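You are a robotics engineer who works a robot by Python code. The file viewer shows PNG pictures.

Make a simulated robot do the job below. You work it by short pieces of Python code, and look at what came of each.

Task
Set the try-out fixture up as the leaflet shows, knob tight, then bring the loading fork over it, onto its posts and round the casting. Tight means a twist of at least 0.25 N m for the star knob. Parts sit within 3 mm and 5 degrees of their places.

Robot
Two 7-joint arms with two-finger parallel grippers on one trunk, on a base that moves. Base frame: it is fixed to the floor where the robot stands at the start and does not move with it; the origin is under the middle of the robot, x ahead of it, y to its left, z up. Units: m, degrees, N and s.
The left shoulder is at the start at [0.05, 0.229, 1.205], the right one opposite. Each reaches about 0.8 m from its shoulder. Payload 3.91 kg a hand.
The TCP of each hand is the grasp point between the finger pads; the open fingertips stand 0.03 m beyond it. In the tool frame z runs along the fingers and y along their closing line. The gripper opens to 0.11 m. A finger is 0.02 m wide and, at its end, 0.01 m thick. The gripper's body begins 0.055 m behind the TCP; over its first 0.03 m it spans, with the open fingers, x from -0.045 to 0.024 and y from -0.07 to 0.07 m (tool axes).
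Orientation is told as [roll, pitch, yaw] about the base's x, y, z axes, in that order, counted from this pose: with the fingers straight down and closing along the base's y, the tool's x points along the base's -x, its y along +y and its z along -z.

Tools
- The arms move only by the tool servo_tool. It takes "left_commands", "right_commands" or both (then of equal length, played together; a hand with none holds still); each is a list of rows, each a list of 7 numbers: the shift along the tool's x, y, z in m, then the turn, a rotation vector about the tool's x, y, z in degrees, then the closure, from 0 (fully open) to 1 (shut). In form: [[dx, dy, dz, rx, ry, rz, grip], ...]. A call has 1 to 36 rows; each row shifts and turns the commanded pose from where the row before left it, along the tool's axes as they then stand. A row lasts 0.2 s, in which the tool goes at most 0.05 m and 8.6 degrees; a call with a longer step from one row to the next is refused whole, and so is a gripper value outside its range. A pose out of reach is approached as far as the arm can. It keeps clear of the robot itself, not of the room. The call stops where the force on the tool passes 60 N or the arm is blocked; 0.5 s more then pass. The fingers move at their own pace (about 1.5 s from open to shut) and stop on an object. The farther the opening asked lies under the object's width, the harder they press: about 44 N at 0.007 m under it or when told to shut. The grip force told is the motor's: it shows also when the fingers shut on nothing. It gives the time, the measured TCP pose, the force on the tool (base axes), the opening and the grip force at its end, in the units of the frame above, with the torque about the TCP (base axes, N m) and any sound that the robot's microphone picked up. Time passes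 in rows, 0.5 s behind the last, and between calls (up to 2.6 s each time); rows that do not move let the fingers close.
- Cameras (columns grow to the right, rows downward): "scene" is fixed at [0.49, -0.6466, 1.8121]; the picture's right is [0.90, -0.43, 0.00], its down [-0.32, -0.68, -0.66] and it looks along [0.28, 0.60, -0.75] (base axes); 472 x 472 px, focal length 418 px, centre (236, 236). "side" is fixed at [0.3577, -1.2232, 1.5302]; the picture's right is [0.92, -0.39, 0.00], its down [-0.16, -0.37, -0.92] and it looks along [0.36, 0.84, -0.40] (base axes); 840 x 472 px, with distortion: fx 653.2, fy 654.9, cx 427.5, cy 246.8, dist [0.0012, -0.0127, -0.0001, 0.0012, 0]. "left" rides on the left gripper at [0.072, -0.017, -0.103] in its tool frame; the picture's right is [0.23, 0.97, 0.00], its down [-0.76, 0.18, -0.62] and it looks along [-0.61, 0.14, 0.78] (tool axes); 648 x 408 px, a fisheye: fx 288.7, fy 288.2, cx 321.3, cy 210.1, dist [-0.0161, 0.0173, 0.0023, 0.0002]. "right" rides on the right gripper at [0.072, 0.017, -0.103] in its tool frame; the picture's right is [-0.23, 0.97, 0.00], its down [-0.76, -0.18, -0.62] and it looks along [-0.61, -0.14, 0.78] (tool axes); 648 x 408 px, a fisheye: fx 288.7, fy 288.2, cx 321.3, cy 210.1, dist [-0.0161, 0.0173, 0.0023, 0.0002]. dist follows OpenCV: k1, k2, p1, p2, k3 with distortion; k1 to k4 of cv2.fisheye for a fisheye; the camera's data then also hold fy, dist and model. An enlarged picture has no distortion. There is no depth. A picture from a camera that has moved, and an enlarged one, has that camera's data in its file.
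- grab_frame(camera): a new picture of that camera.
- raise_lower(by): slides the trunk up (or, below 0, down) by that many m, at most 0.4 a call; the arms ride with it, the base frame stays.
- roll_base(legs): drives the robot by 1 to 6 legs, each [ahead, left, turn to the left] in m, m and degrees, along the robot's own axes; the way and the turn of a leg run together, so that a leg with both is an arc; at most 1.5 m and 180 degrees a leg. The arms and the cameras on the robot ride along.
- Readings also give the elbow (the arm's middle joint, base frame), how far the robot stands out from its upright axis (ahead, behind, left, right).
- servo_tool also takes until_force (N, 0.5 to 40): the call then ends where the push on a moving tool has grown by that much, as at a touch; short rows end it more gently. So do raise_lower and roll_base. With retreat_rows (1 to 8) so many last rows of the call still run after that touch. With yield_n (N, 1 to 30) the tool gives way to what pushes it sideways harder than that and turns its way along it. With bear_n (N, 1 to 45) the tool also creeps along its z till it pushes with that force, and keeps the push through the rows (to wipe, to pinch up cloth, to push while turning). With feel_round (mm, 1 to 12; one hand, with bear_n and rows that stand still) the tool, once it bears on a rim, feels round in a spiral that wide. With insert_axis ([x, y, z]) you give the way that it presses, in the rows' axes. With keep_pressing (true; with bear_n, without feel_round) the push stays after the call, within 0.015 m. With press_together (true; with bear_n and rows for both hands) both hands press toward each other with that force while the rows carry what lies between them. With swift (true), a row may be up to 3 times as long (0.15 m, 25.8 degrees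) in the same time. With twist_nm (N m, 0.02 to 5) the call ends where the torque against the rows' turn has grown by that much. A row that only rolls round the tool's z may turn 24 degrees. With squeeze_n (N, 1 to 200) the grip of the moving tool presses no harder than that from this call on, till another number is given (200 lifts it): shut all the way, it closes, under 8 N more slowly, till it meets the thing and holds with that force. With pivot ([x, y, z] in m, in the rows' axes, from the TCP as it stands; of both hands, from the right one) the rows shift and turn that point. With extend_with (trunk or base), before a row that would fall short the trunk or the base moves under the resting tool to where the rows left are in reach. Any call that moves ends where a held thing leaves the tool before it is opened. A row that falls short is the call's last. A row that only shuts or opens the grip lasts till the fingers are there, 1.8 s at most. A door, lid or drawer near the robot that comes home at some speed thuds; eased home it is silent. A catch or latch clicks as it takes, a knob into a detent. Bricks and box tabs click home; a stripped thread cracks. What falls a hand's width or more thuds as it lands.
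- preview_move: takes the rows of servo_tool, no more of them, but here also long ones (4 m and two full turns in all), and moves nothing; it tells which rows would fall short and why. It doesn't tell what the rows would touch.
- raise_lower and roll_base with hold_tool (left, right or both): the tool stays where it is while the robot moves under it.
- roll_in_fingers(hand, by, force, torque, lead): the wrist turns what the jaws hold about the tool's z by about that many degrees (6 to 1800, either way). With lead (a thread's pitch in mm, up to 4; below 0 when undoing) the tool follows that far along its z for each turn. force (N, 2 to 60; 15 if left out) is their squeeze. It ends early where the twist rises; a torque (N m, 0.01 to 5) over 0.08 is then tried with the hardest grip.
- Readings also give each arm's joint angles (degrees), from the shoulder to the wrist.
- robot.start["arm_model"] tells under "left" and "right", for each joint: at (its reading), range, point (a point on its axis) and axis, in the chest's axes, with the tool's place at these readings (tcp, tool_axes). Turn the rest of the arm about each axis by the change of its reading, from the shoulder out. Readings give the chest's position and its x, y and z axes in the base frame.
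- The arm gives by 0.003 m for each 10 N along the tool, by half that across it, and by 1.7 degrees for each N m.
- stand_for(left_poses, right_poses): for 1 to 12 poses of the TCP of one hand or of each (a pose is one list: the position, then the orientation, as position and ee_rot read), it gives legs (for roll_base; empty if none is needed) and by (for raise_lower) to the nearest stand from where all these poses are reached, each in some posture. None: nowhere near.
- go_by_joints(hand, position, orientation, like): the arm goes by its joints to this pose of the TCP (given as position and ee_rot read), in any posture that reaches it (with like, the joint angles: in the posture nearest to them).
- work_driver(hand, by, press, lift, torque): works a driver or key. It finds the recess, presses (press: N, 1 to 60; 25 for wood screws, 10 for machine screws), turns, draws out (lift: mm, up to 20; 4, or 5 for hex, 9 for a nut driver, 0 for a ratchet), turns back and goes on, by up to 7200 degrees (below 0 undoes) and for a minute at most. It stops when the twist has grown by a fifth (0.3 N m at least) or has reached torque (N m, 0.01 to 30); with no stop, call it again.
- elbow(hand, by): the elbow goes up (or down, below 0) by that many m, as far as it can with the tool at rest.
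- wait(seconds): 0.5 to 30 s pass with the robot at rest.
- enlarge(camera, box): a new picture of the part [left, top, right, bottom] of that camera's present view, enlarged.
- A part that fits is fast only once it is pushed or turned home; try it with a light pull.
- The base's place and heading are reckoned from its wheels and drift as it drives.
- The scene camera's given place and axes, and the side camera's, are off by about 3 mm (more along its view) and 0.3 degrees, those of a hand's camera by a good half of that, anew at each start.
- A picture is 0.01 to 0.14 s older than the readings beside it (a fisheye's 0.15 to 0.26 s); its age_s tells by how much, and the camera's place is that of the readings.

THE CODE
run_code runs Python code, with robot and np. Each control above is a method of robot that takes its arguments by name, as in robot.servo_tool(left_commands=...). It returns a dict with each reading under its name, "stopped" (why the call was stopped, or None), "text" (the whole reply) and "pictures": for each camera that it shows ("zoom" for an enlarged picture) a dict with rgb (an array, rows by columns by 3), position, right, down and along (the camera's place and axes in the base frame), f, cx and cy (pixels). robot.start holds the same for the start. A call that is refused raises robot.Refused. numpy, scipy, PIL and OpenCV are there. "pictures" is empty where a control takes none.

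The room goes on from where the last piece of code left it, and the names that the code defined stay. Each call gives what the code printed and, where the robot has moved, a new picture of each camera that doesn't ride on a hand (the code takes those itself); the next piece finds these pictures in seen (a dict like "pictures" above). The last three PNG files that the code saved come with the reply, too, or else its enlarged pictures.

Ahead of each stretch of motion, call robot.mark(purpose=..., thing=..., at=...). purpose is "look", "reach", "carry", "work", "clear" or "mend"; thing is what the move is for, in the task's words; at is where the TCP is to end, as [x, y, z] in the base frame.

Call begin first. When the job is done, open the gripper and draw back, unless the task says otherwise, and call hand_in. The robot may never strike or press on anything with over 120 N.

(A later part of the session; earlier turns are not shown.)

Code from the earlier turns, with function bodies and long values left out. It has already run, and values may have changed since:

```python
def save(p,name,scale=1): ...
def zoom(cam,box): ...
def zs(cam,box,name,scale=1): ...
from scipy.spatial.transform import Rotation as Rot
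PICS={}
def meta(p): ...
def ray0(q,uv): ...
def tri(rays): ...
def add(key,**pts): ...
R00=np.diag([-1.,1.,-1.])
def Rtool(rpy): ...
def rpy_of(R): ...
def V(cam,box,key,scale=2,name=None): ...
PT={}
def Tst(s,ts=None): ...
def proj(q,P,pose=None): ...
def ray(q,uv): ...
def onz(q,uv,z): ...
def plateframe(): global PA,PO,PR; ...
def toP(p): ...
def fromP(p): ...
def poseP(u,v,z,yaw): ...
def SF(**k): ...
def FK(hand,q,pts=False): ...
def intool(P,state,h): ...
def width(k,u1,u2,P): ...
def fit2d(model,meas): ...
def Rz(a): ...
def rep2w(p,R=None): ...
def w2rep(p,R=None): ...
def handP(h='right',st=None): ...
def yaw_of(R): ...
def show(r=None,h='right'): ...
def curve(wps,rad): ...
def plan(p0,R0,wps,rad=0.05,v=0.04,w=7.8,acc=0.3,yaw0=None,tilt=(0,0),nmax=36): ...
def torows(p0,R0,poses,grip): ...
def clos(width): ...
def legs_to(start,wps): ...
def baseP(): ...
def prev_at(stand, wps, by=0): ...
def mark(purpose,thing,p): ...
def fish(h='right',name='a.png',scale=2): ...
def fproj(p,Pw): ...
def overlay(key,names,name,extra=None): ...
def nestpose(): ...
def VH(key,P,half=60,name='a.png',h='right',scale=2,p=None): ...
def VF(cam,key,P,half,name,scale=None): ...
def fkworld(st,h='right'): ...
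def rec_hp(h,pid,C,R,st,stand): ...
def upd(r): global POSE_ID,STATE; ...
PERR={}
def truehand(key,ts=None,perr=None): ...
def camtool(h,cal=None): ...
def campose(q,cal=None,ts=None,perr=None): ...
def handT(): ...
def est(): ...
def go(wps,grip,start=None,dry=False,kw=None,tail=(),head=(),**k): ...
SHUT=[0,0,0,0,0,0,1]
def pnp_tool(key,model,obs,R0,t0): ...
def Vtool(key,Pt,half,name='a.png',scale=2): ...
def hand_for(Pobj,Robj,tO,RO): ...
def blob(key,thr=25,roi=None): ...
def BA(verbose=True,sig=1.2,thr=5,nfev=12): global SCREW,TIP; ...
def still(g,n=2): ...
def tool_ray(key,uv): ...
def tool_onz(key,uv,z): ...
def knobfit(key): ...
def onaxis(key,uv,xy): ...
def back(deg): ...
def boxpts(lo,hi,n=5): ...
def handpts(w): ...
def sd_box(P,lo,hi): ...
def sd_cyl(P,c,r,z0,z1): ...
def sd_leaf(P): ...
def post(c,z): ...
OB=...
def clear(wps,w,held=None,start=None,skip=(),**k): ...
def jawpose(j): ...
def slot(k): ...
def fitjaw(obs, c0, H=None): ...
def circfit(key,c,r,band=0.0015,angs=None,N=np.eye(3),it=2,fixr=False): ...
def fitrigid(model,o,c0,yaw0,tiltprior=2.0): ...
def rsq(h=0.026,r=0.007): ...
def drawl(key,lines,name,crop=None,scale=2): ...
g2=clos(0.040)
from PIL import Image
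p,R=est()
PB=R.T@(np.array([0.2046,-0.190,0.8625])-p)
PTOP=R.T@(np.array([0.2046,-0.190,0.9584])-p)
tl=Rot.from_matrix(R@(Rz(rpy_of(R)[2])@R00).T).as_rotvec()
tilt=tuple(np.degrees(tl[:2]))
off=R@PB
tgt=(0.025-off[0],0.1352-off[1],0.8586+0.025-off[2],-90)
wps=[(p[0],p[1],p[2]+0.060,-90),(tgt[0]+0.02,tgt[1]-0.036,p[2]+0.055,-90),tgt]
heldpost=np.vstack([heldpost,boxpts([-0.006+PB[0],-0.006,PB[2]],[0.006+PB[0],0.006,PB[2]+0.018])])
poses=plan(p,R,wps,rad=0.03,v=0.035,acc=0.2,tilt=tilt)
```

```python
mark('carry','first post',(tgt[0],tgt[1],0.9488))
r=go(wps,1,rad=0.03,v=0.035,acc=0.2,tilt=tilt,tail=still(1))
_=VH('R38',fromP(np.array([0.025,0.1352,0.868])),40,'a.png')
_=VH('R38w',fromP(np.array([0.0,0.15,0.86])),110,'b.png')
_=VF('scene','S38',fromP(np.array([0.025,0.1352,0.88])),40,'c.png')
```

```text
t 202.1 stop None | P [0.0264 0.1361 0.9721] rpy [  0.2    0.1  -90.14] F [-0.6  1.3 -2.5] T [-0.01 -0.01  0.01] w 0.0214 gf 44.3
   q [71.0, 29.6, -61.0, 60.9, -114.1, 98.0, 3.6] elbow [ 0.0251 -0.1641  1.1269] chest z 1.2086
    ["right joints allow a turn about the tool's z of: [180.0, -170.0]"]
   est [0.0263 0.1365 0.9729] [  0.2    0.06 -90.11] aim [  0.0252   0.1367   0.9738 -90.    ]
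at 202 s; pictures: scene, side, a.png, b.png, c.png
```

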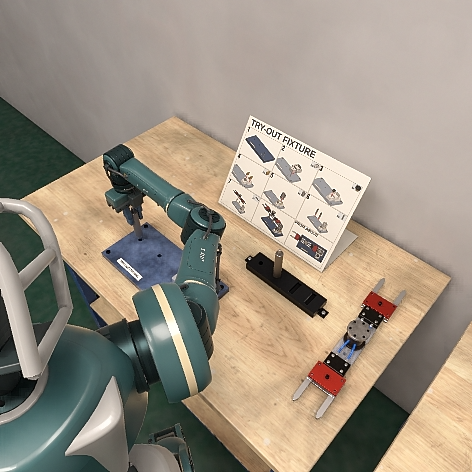

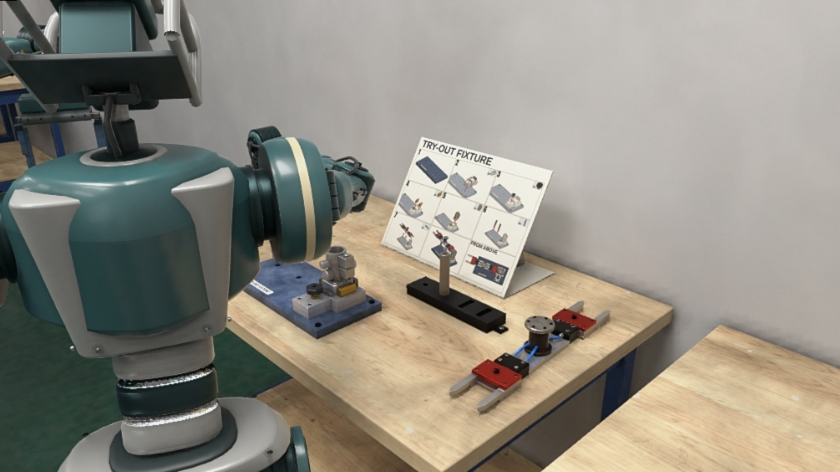

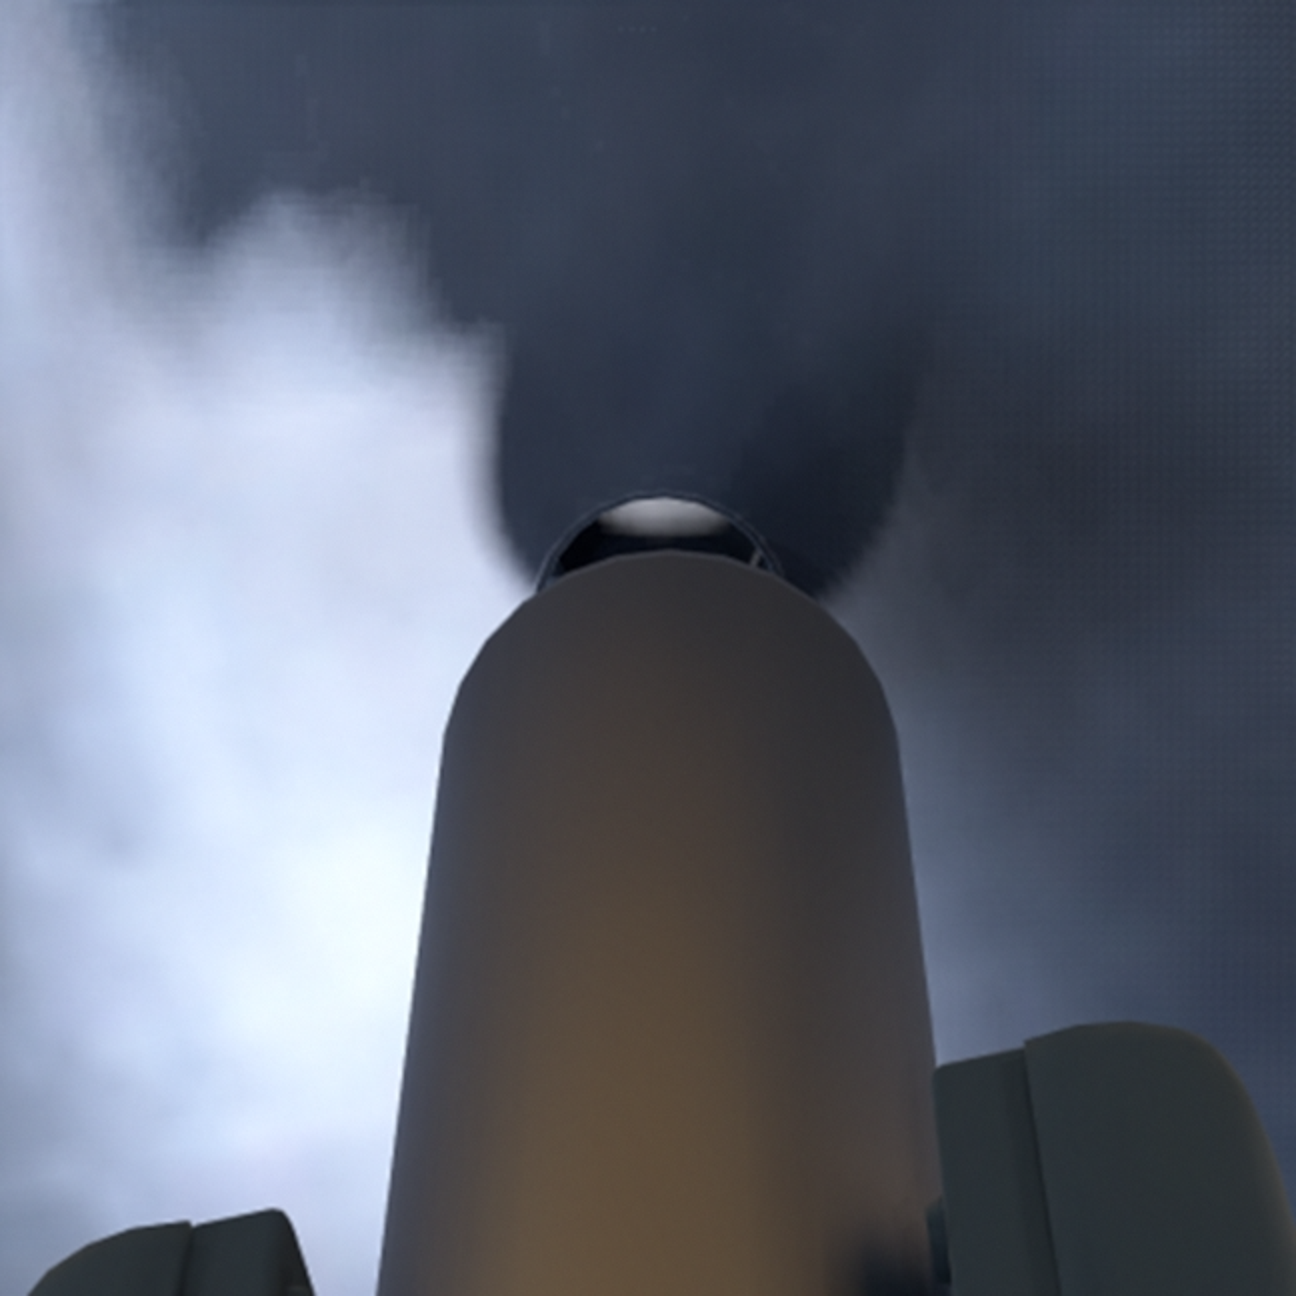

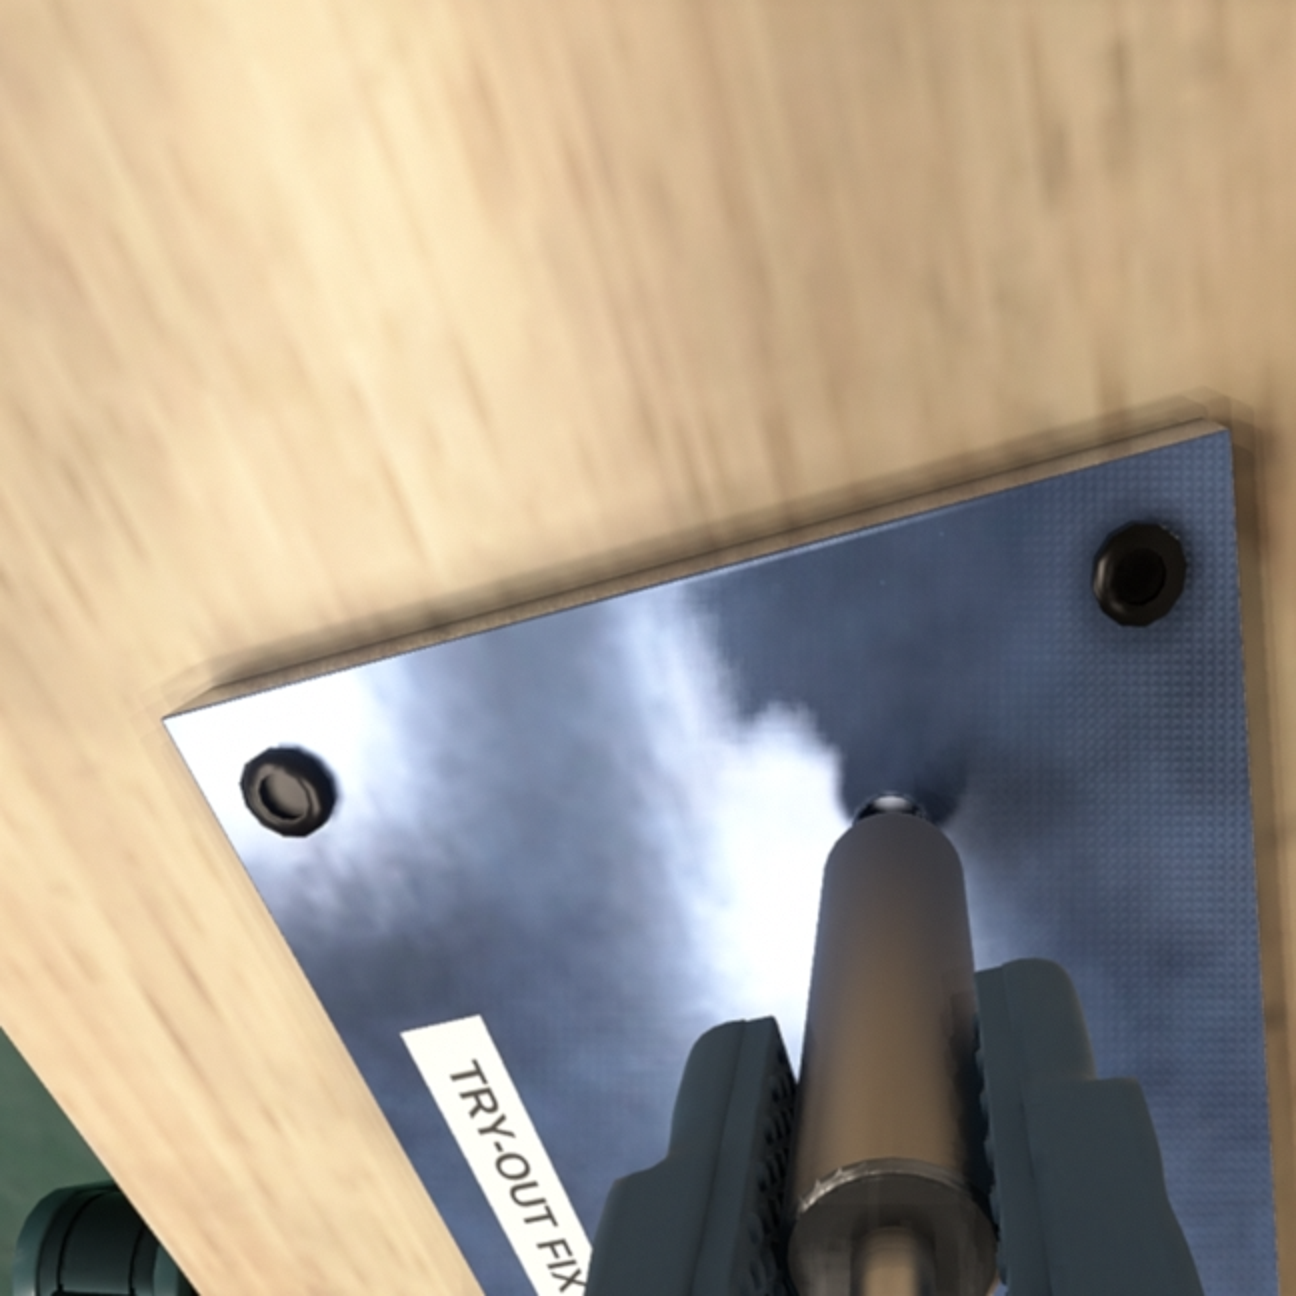

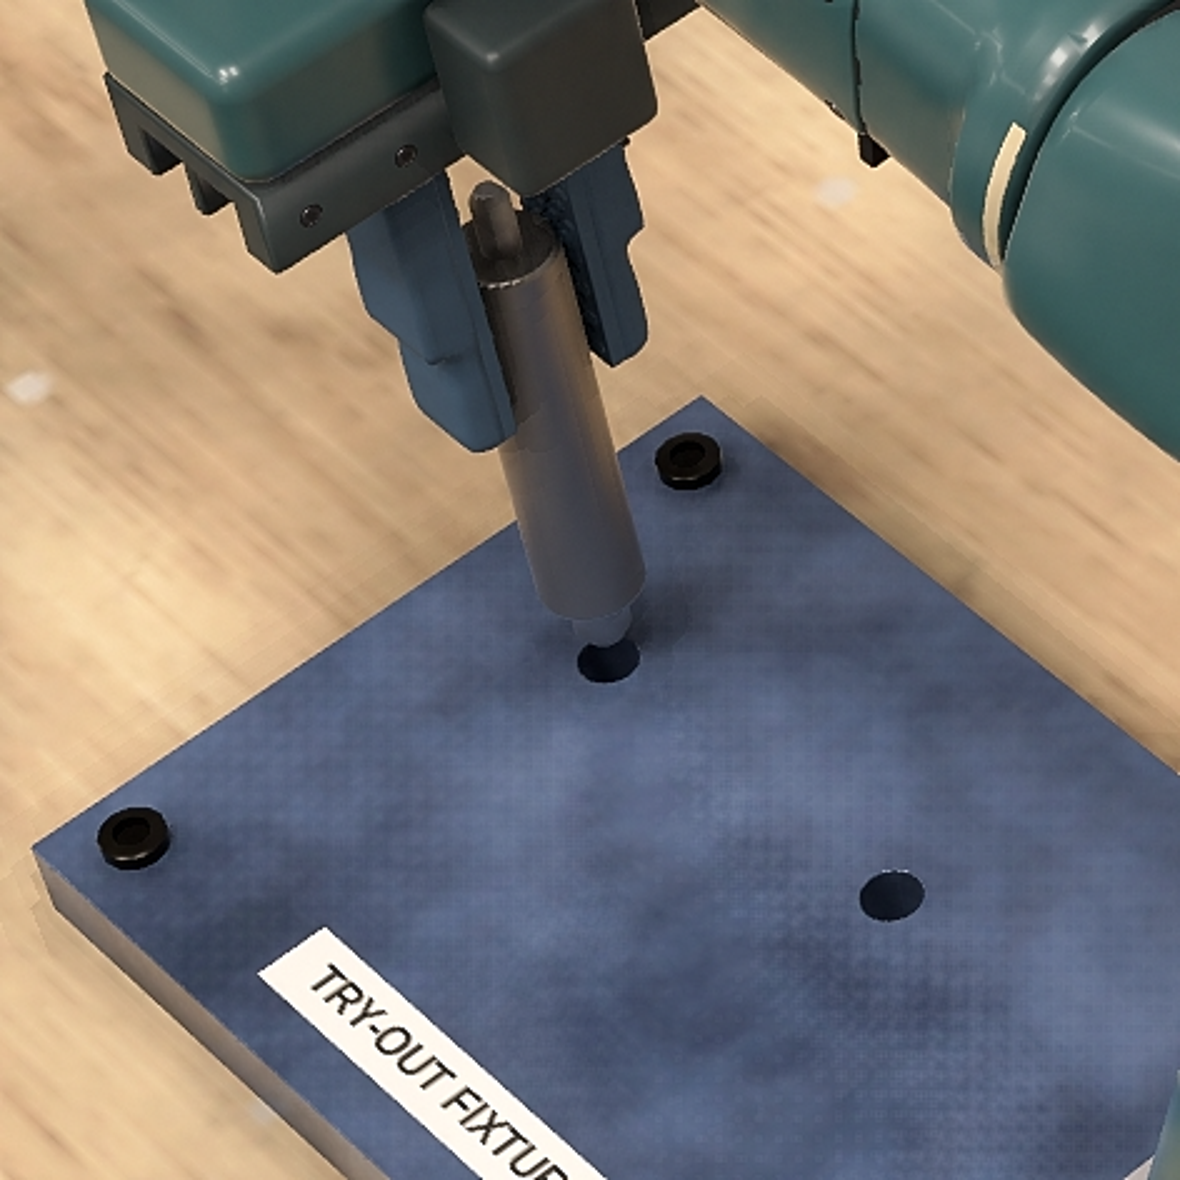

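```python
for k in ('R38w','S38'):
    print(k,{n:np.round(proj(k,PT[n])) for n in ('pFL','pBL','lab1','lab2','lab3','lab4','h1','h2')})
print([n for n in PT])
```

```text
R38w {'pFL': array([161., 720.]), 'pBL': array([1222.,  436.]), 'lab1': array([ 398., 1030.]), 'lab2': array([ 477., 1012.]), 'lab3': array([ 660., 1393.]), 'lab4': array([ 595., 1404.]), 'h1': array([886., 835.]), 'h2': array([ 983., 1245.])}
S38 {'pFL': array([ 32., 848.]), 'pBL': array([702., 396.]), 'lab1': array([258., 974.]), 'lab2': array([325., 928.]), 'lab3': array([ 644., 1212.]), 'lab4': array([ 576., 1263.]), 'h1': array([609., 659.]), 'h2': array([892., 895.])}
['pFL', 'pBL', 'pBR', 'pFR', 'h1', 'h2', 'lab1', 'lab2', 'lab3', 'lab4', 'd1', 'd2', 'stud', 'pFRb', 'pBRb', 'pFLb', 'nA', 'nB', 'nC', 'nD', 'nE', 'nF', 'nG', 'nH', 'nS', 'nh1', 'nh2', 'nEb', 'nCb', 'nAb', 'nFb', 's1a', 's1b', 's1c', 's1d', 's2a', 's2b', 't1', 't2', 't3', 'l1', 'l2', 'l3', 'po1', 'po2', 'ps1', 'ps2', 'rFL', 'rFR', 'rBR', 'rFRb', 'rFLb', 'rsR', 'rsL', 'fa1', 'fa2', 'fa3', 'fa4', 'fb1', 'fb2', 'fb3', 'fb4', 'fc1', 'fc2', 'fc3', 'fc4', 'fd1', 'fd3', 'fd4', 'g1', 'g2', 'g3', 'g4', 'g5', 'g6', 'fh1', 'ft1', 'ft2', 'ft3', 'ft4', 'knob', 'lfBR', 'cRim', 'cTop', 'cB1', 'cT1', 'cT2', 'cRing', 'cS1', 'cS2', 'cBr', 'cRod', 'lfBLi', 'lfTL', 'lfTR', 'lfBL', 'lfBack', 'tFL', 'tBR', 'j1a', 'j1b', 'j1c', 'j1d', 'j1e', 'j1f', 'j1g', 'j2a', 'j2b', 'j2c', 'j2d', 'j2e', 'j2f', 'j2g', 's2c', 's2d', 'kBR', 'nS5', 'nC5', 'nD5', 'nB5', 'NA', 'NB', 'NC', 'ND', 'NE', 'NF', 'Nh1', 'Nh2', 'S1a', 'S1b', 'S1d', 'S2a', 'S2b', 'S2c', 'S2d', 'knob13', 'S1c', 'knobF']
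at 202 s; pictures: none, as the robot has not moved
```

```python
add('R38w',pFL=(162.5,718.5),pBL=(1228,431),lab1=(400,1033),lab2=(480,1015))
add('S38',pFL=(32,847),pBL=(702,396),lab1=(257,973.5),lab2=(325,927),h1=(609,659),h2=(892,895))
PICS['R38w']['sig']=1.5
BA()
p,R=est(); print(p,rpy_of(R))
print('h1',toP(PT['h1']))
hz=0.8586
c,rr,e=circfit('R38',(0.025,0.1352,hz),0.0065,band=0.0012,angs=np.arange(25,160,3)); print('hole',c,rr,e)
c,rr,e=circfit('R38',(0.025,0.1352,hz),0.0065,band=0.0012,angs=np.arange(25,160,3),fixr=True); print('hole',c,rr,e)
b=p+R@PB; print('post bottom by model',b)
c2,rr,e=circfit('R38',b,0.011,band=0.0012,angs=np.arange(10,170,3)); print('post',c2,rr,e)
c2,rr,e=circfit('R38',b,0.011,band=0.0012,angs=np.arange(10,170,3),fixr=True); print('post',c2,rr,e)
from PIL import ImageDraw
def circ(c,r,n=72): a=np.linspace(0,2*np.pi,n); return np.array(c)+np.stack([r*np.cos(a),r*np.sin(a),0*a],1)
def over(key,curves,name,crop=None,gain=1,up=1):
    im=Image.fromarray(np.clip(PICS[key]['rgb'].astype(float)*gain,0,255).astype('uint8')); d=ImageDraw.Draw(im)
    for cv,col in curves:
        uv=proj(key,np.array(cv)@PR.T+PO)
        for x,y in uv: d.ellipse([x-1,y-1,x+1,y+1],fill=col)
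    if crop: im=im.crop(crop)
    if up!=1: im=im.resize((im.width*up,im.height*up),Image.LANCZOS)
    im.save(name)
over('R38',[(circ((0.025,0.1352,hz),0.0065),'red'),(circ(b,0.011),'lime')],'a.png',crop=(400,420,940,900),gain=2,up=2)
over('S38',[(circ((0.025,0.1352,hz),0.0065,24),'red'),(circ(b,0.011,24),'lime'),(circ(b-[0,0,0.012],0.006,24),'yellow')],'b.png',crop=(500,500,720,720),gain=1.8,up=5)
```

```text
cost 183.7 rms 0.92 tip [0.0095 0.0008 0.0306] TS [ 0.0023 -0.0173 -0.    ] right [ 0.1 -0.8  3. ] [-0.03 -0.05  0.16]
('right', 33) true-cam [-0.41  0.02 -1.37] [ 0.066 -0.029  0.001] true-tcp [-1.28 -0.38  0.89]
('right', 36) true-cam [0.38 0.17 0.17] [-0.033 -0.003 -0.018] true-tcp [-0.29  0.14 -0.53]
('right', 38) true-cam [-0.4  -0.43 -1.  ] [ 0.023  0.021 -0.043] true-tcp [-0.74  0.22  0.69]
[(('j2b', 'S_jaw'), array([-4.9, -1.9]))]
[0.0255 0.1365 0.9728] [  0.195    0.0709 -90.1002]
h1 [0.025  0.1351 0.8588]
hole [0.0251 0.1352 0.8586] 0.006147327123652725 5.2137930767871474e-05
hole [0.0249 0.1348 0.8586] 0.0065 8.354174365949891e-05
post bottom by model [0.0256 0.1347 0.8826]
post [0.0256 0.1356 0.8826] 0.010922768170069078 2.1149485446151847e-05
post [0.0256 0.1355 0.8826] 0.011 3.716665008324151e-05
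at 202 s; pictures: a.png, b.png
```

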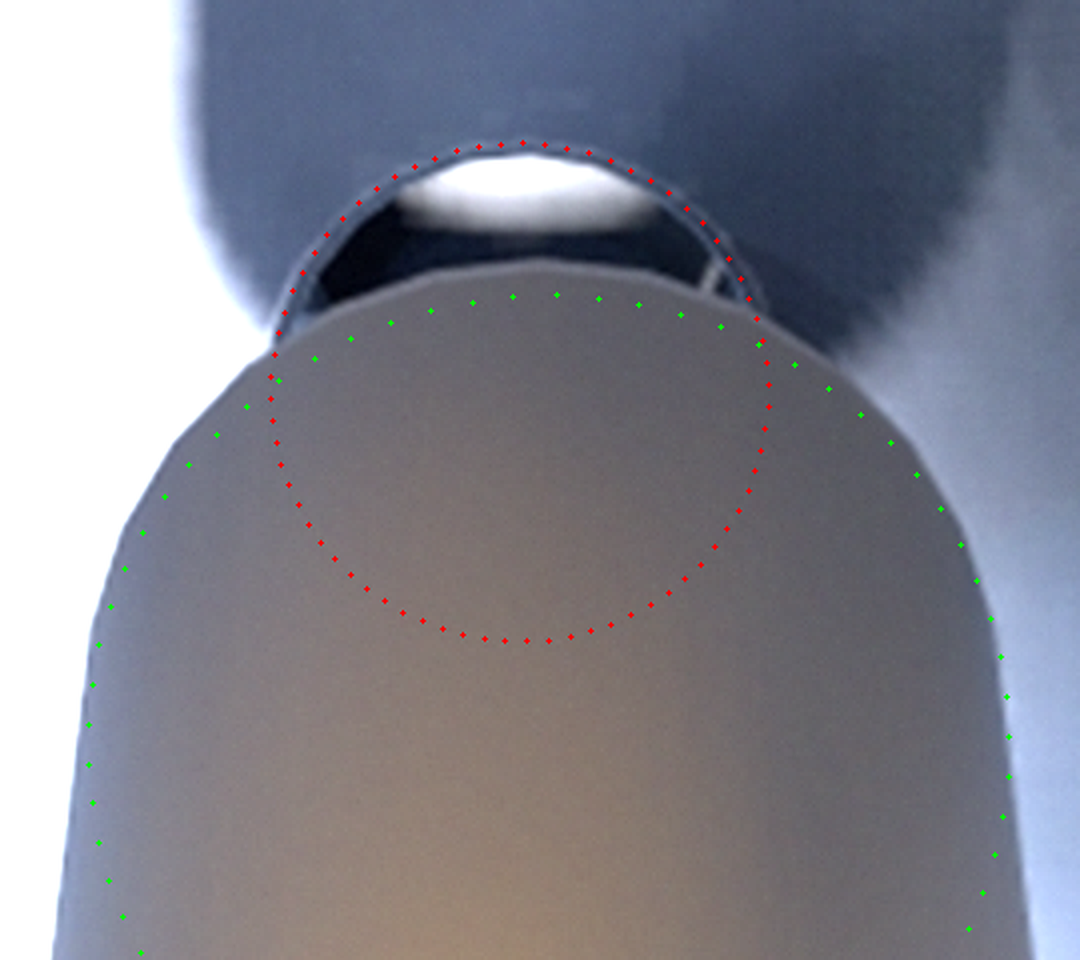

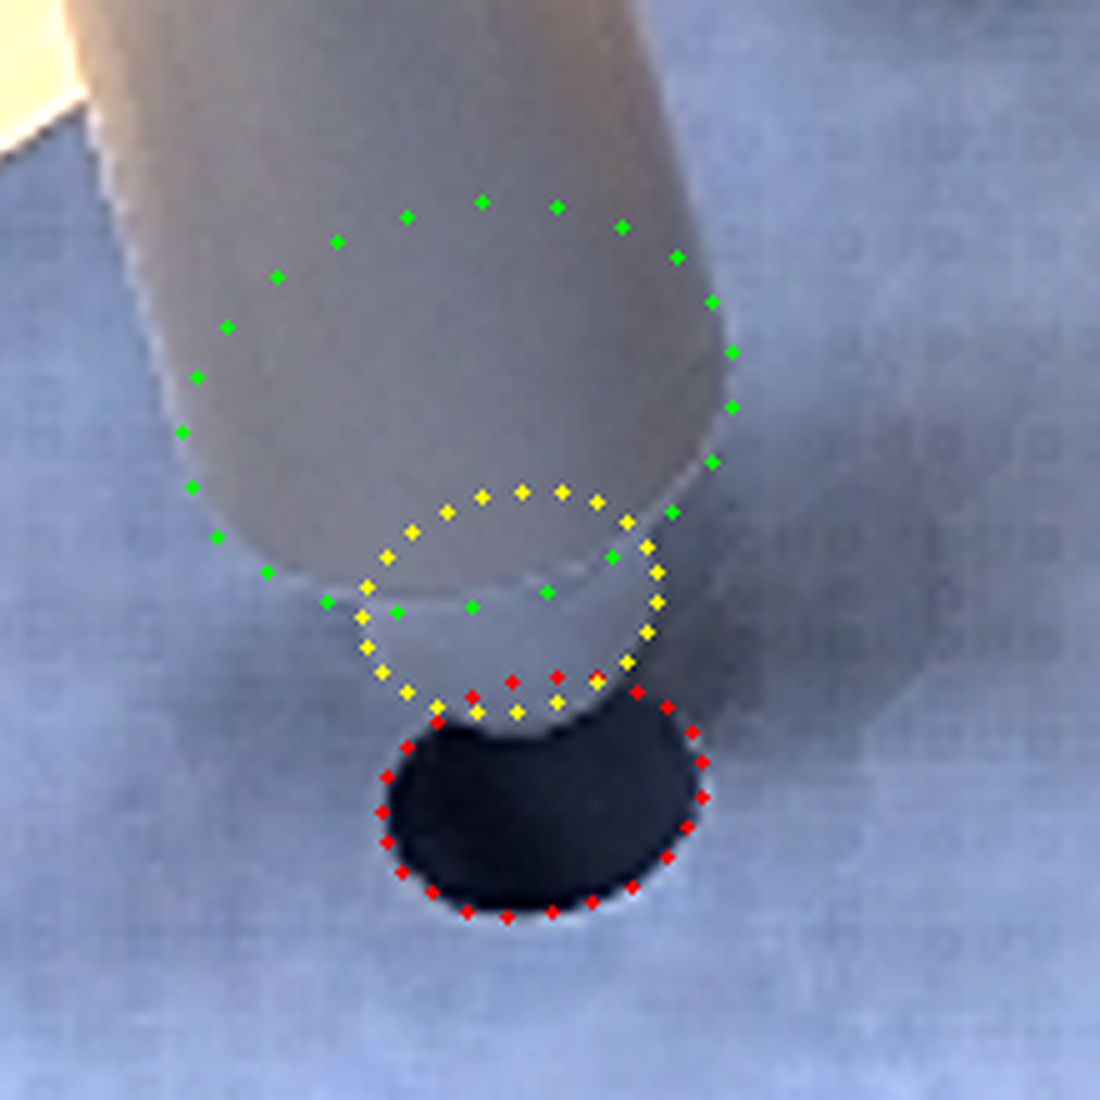

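```python
p37,R37=truehand(('right',37),None,{('right',37):np.zeros(6)}) if ('right',37) not in PERR else truehand(('right',37))
print(toP(p37))
def tool_of(key,Pp):
    pid=('right',PICS[key]['pose_id']); pp,RR=truehand(pid,None,{pid:PERR.get(pid,np.zeros(6))}); return RR.T@(fromP(np.array(Pp))-pp)
for z in (0.8625,):
    c,rr,e=circfit('R37',(0.2046,-0.190,z),0.011,band=0.0012,angs=np.arange(20,160,3),fixr=True); print('R37 foot',c,rr,e,tool_of('R37',c))
c,rr,e=circfit('R37',(0.2046,-0.190,0.9574),0.011,band=0.0008,angs=np.arange(40,140,3),fixr=True); print('R37 top',c,rr,e,tool_of('R37',c))
print('R38 foot',tool_of('R38',c2))
_=Vtool('R38t',(0,0,-0.005),45,'a.png')
t=p+R@PTOP
c,rr,e=circfit('R38t',t-[0,0,0.001],0.011,band=0.0008,angs=np.arange(40,140,3),fixr=True); print('R38 top',c,rr,e,tool_of('R38t',c))
over('R38t',[(circ(c,0.011),'lime'),(circ(c+[0,0,0.001],0.004),'red')],'a.png',gain=1.5)
```

```text
[ 0.2045 -0.1888  0.9529]
R37 foot [ 0.2043 -0.1896  0.8625] 0.011 2.825100189290594e-05 [-0.0013 -0.0002  0.0904]
R37 top [ 0.2053 -0.1897  0.9574] 0.011 0.00018392578000702223 [-0.0009  0.0008 -0.0045]
R38 foot [-0.0011 -0.0002  0.0902]
R38 top [0.0251 0.1344 0.9775] 0.011 8.134564935429259e-05 [-0.002  -0.0004 -0.0047]
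at 202 s; pictures: a.png
```

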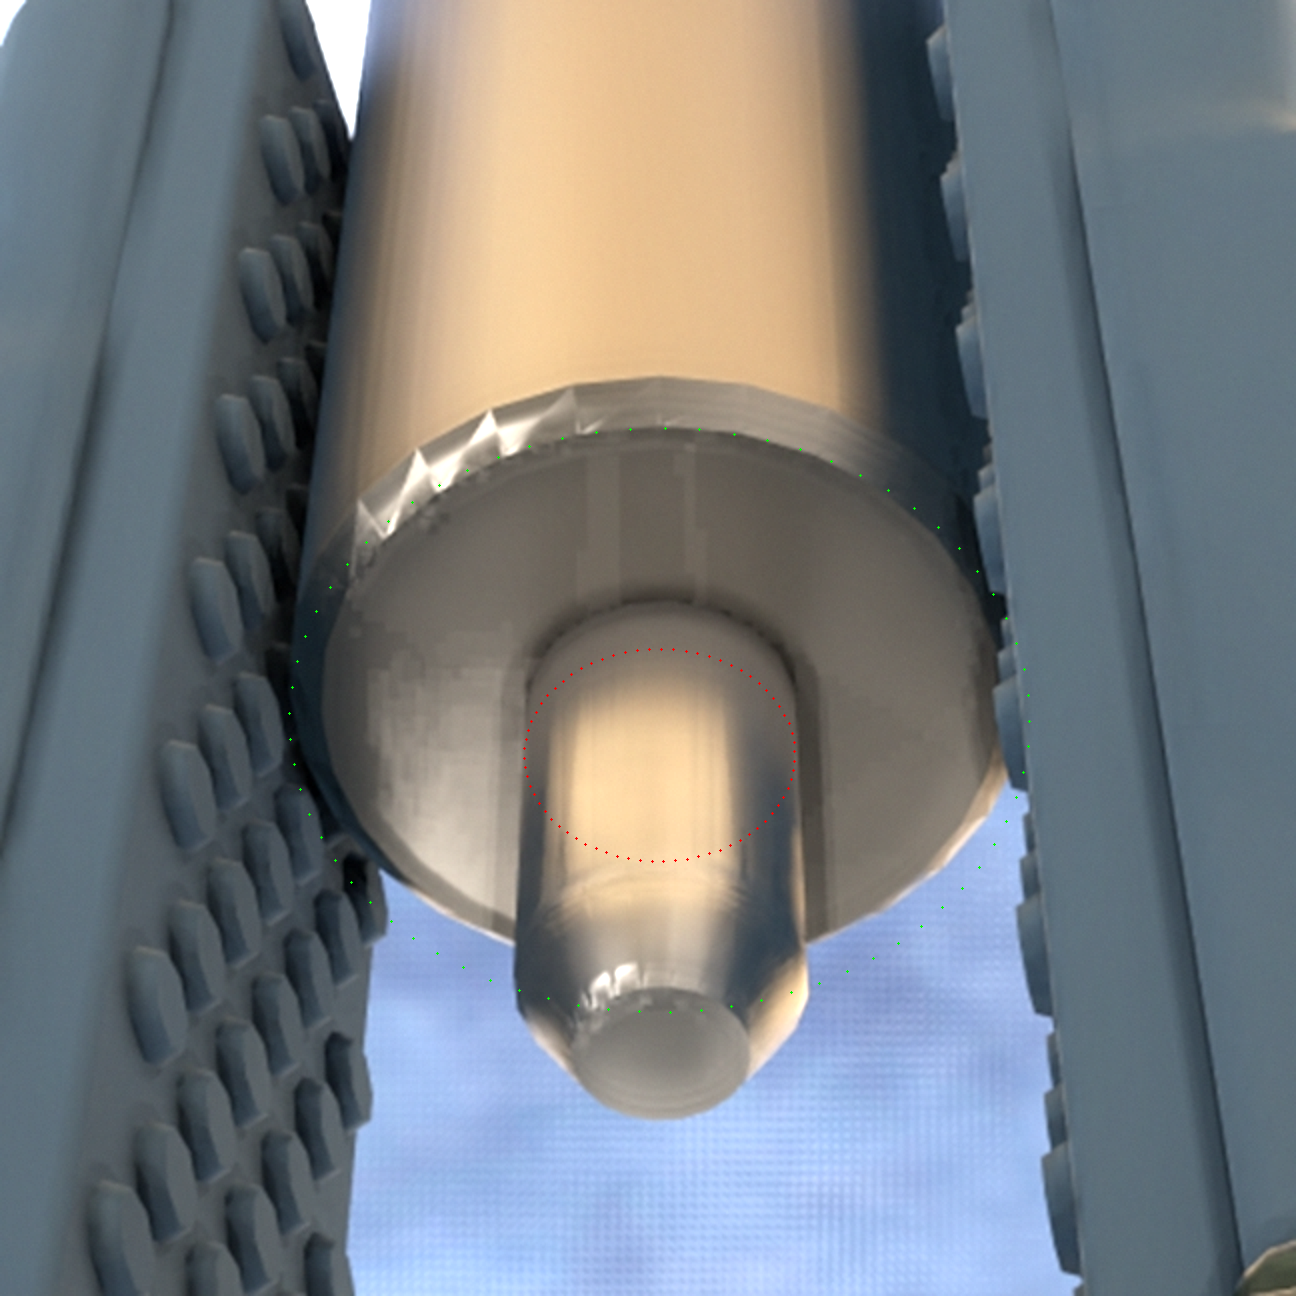

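```python
tgt=(p[0]-0.0005,p[1]-0.0001,0.9465,-90.1)
mark('carry','first post',(tgt[0],tgt[1],0.9488))
r=go([(tgt[0],tgt[1],p[2]-0.006,-90.1),tgt],1,v=0.0042,acc=0.5,rad=0.003,tilt=(0.3,-0.05),kw=dict(until_force=7))
_=VH('R39',fromP(np.array([0.025,0.1352,0.868])),40,'a.png')
_=VF('scene','S39',fromP(np.array([0.025,0.1352,0.88])),40,'c.png')
```

```text
t 204.7 stop stopped in row 9 (right hand): the force on the tool changed by as much as was asked; the commanded pose now lies on the row's line, as far along as the tool got | P [0.0248 0.1358 0.9487] rpy [  0.2   0.1 -90.1] F [-1.3 -2.4  0.7] T [-0.02  0.01  0.02] w 0.0214 gf 44.1
   q [69.1, 29.3, -61.7, 60.1, -114.6, 95.4, 3.2] elbow [ 0.0249 -0.1643  1.1203] chest z 1.2089
    ["right joints allow a turn about the tool's z of: [180.0, -170.0]", 'heard: snap', "stopped in row 9 (right hand): the force on the tool changed by as much as was asked; the commanded pose now lies on the row's line, as far along as the tool got"]
   est [0.0245 0.1362 0.9488] [  0.11   0.1  -90.12] aim [  0.025    0.1364   0.9465 -90.1   ]
at 205 s; pictures: scene, side, a.png, c.png
```

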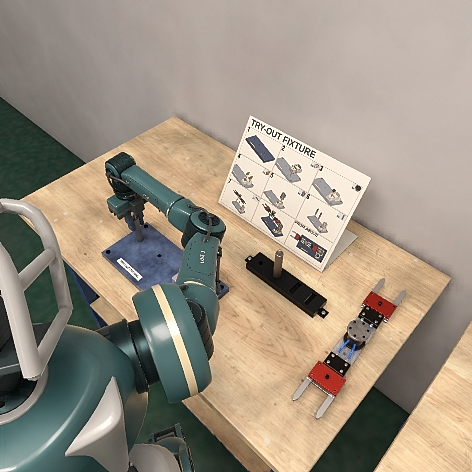

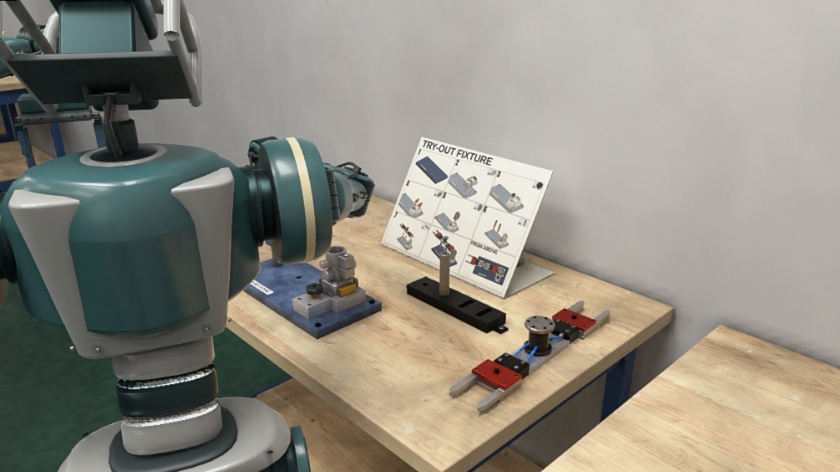

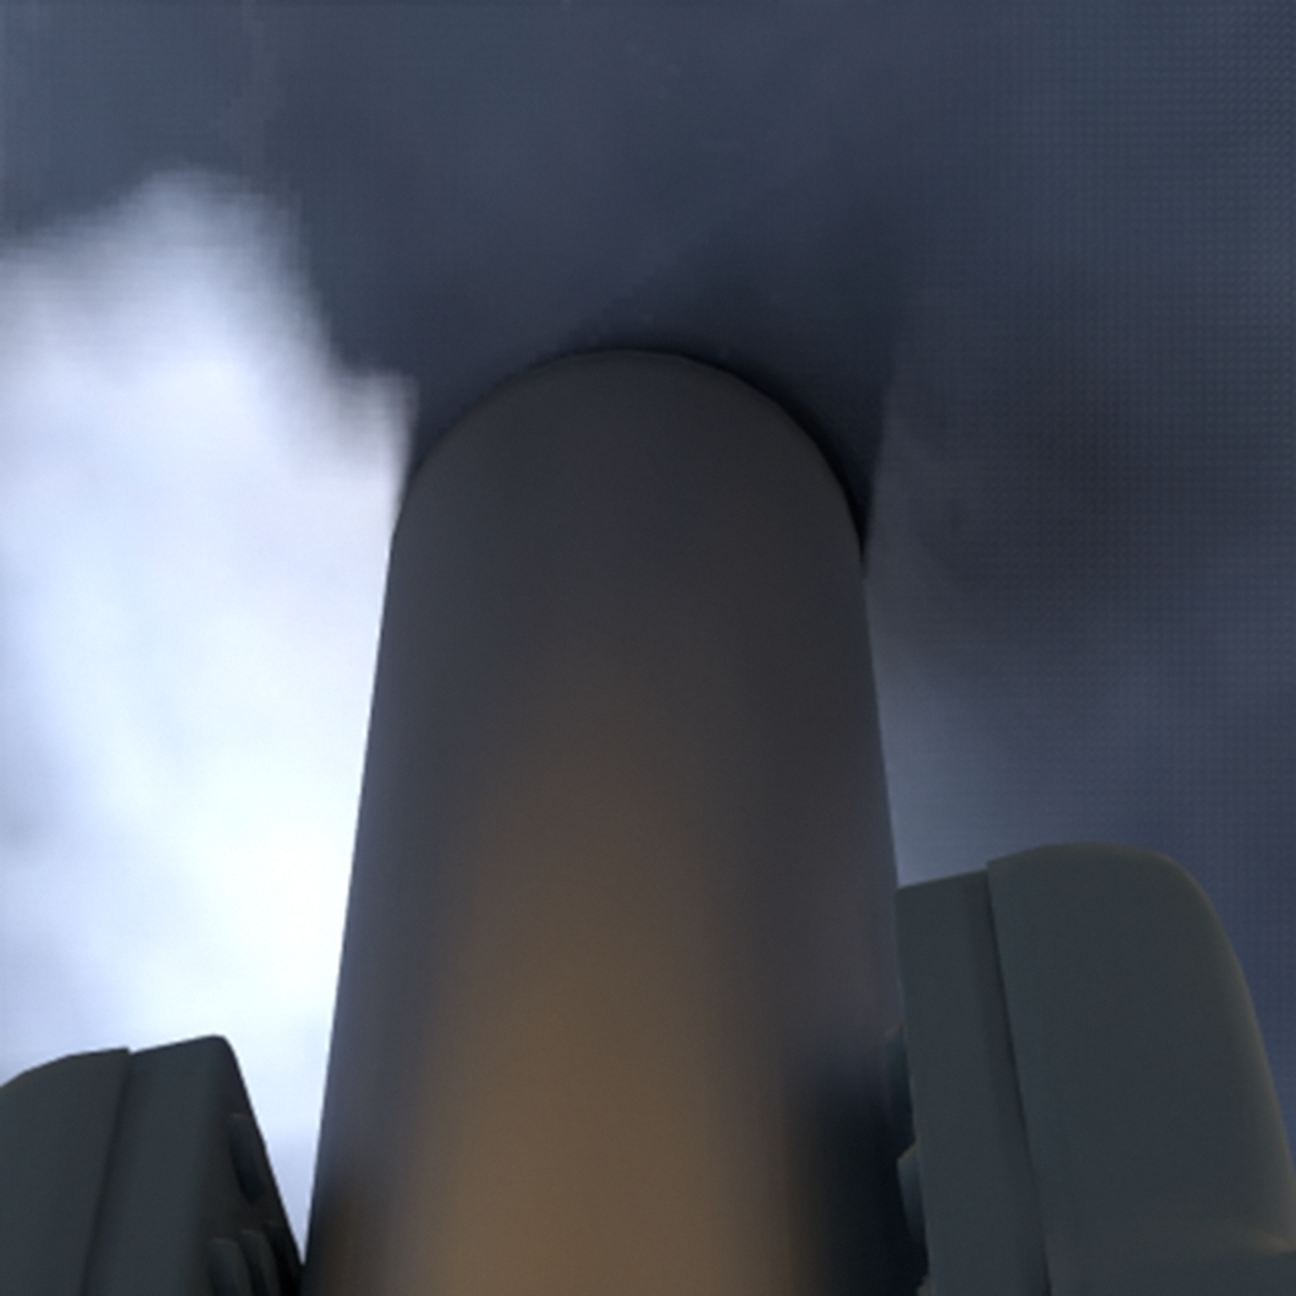

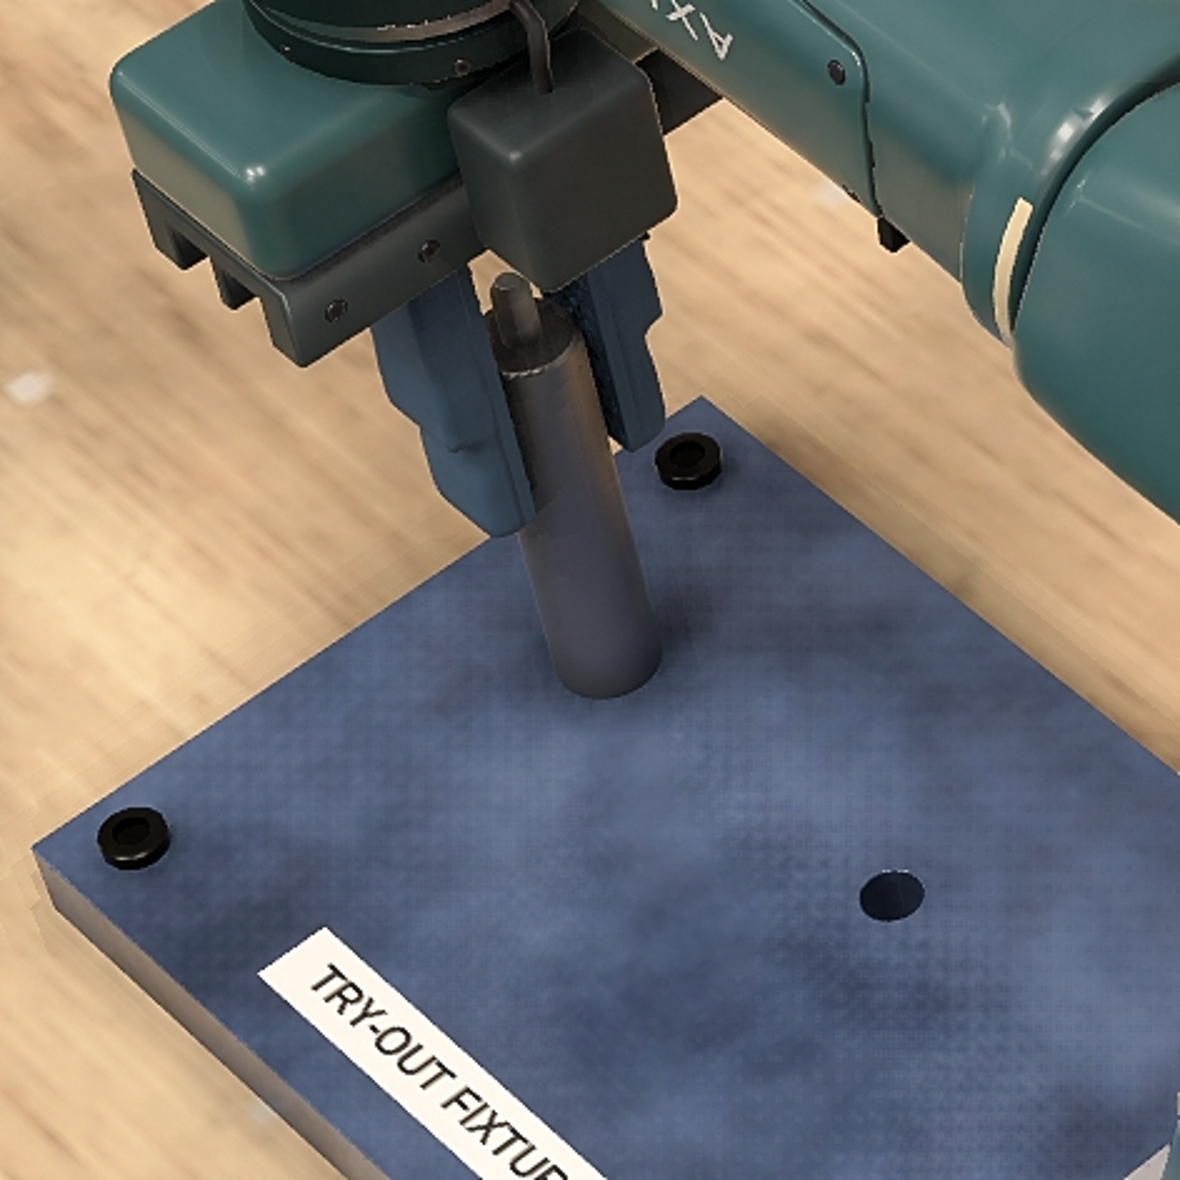

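```python
OB['post1']=post((0.025,0.1352),0.8586)
p,R=est()
up=(p[0],p[1],1.035,-90)
tgt=(0.2044,-0.2499,0.953,-90)
wps=[up,(tgt[0],tgt[1],1.05,-90),tgt]
clear(wps,0.040,rad=0.035)
poses=plan(p,R,wps,rad=0.035,v=0.04,acc=0.25); print(np.round([x[0] for x in poses],4))
rows=go(wps,g2,rad=0.035,v=0.04,acc=0.25,dry=True)
```

```text
{'hand:post1': (8.6, 0.01), 'hand:post2': (8.4, 0.91)}
[[ 0.0245  0.1362  0.9554]
 [ 0.0245  0.1362  0.9715]
 [ 0.0245  0.1362  0.9971]
 [ 0.0293  0.126   1.0288]
 [ 0.0446  0.0931  1.0367]
 [ 0.0606  0.0588  1.038 ]
 [ 0.0766  0.0245  1.0393]
 [ 0.0926 -0.0098  1.0407]
 [ 0.1085 -0.0441  1.042 ]
 [ 0.1245 -0.0784  1.0433]
 [ 0.1405 -0.1127  1.0447]
 [ 0.1565 -0.147   1.046 ]
 [ 0.1724 -0.1813  1.0473]
 [ 0.1884 -0.2156  1.0487]
 [ 0.2025 -0.2458  1.0355]
 [ 0.2044 -0.2499  1.0013]
 [ 0.2044 -0.2499  0.9757]
 [ 0.2044 -0.2499  0.9596]
 [ 0.2044 -0.2499  0.953 ]]
19 rows; every row is in reach
at 205 s; pictures: scene, side
```

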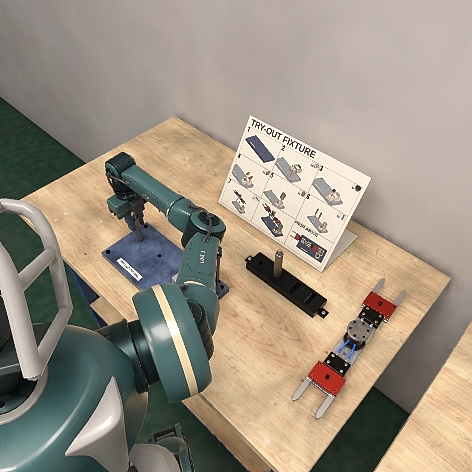

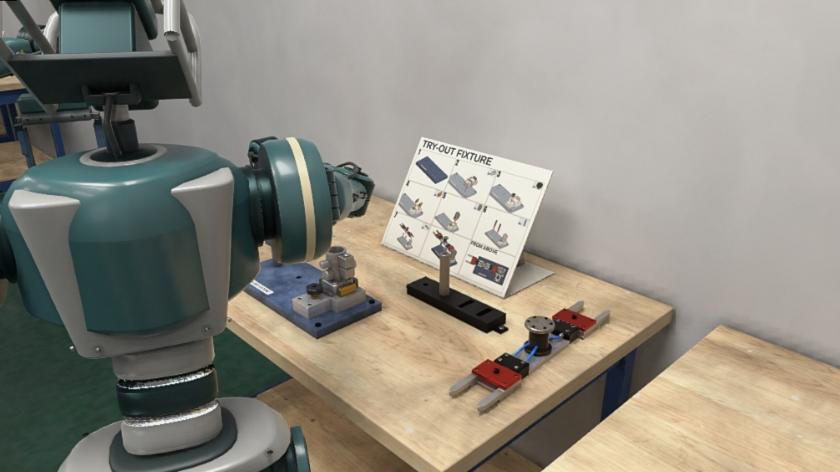

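```python
g3=clos(0.048)
mark('clear','first post',p)
r=upd(robot.servo_tool(right_commands=[[0,0,0,0,0,0,g3]])); show(r)
mark('reach','second post',tgt)
r=go(wps,g3,rad=0.035,v=0.036,acc=0.22,tail=still(g3,1))
_=VH('R41',fromP(np.array([0.2044,-0.25,0.92])),80,'a.png')
_=VF('scene','S41',fromP(np.array([0.025,0.1,0.9])),45,'b.png')
```

```text
t 205.9 stop None | P [0.0249 0.1358 0.9488] rpy [  0.2   0.1 -90.1] F [-0.7 -0.1 -0.5] T [-0.03 -0.01  0.04] w 0.0484 gf 0.0
   q [69.1, 29.4, -61.6, 60.4, -114.6, 95.5, 3.3] elbow [ 0.0243 -0.1651  1.1199] chest z 1.2089
    ["right joints allow a turn about the tool's z of: [180.0, -170.0]"]
t 210.4 stop None | P [ 0.2044 -0.2499  0.951 ] rpy [  0.1   0.1 -90.1] F [0.7 0.3 0.3] T [0.02 0.02 0.  ] w 0.0484 gf 0.1
   q [50.2, 101.9, -69.8, 99.2, -85.2, 70.0, -23.9] elbow [ 0.0741 -0.5025  1.2413] chest z 1.2069
    ["right joints allow a turn about the tool's z of: [190.0, -140.0]"]
   est [ 0.2041 -0.2502  0.9511] [  0.08   0.07 -90.09] aim [  0.2044  -0.2499   0.953  -90.    ]
at 210 s; pictures: scene, side, a.png, b.png
```

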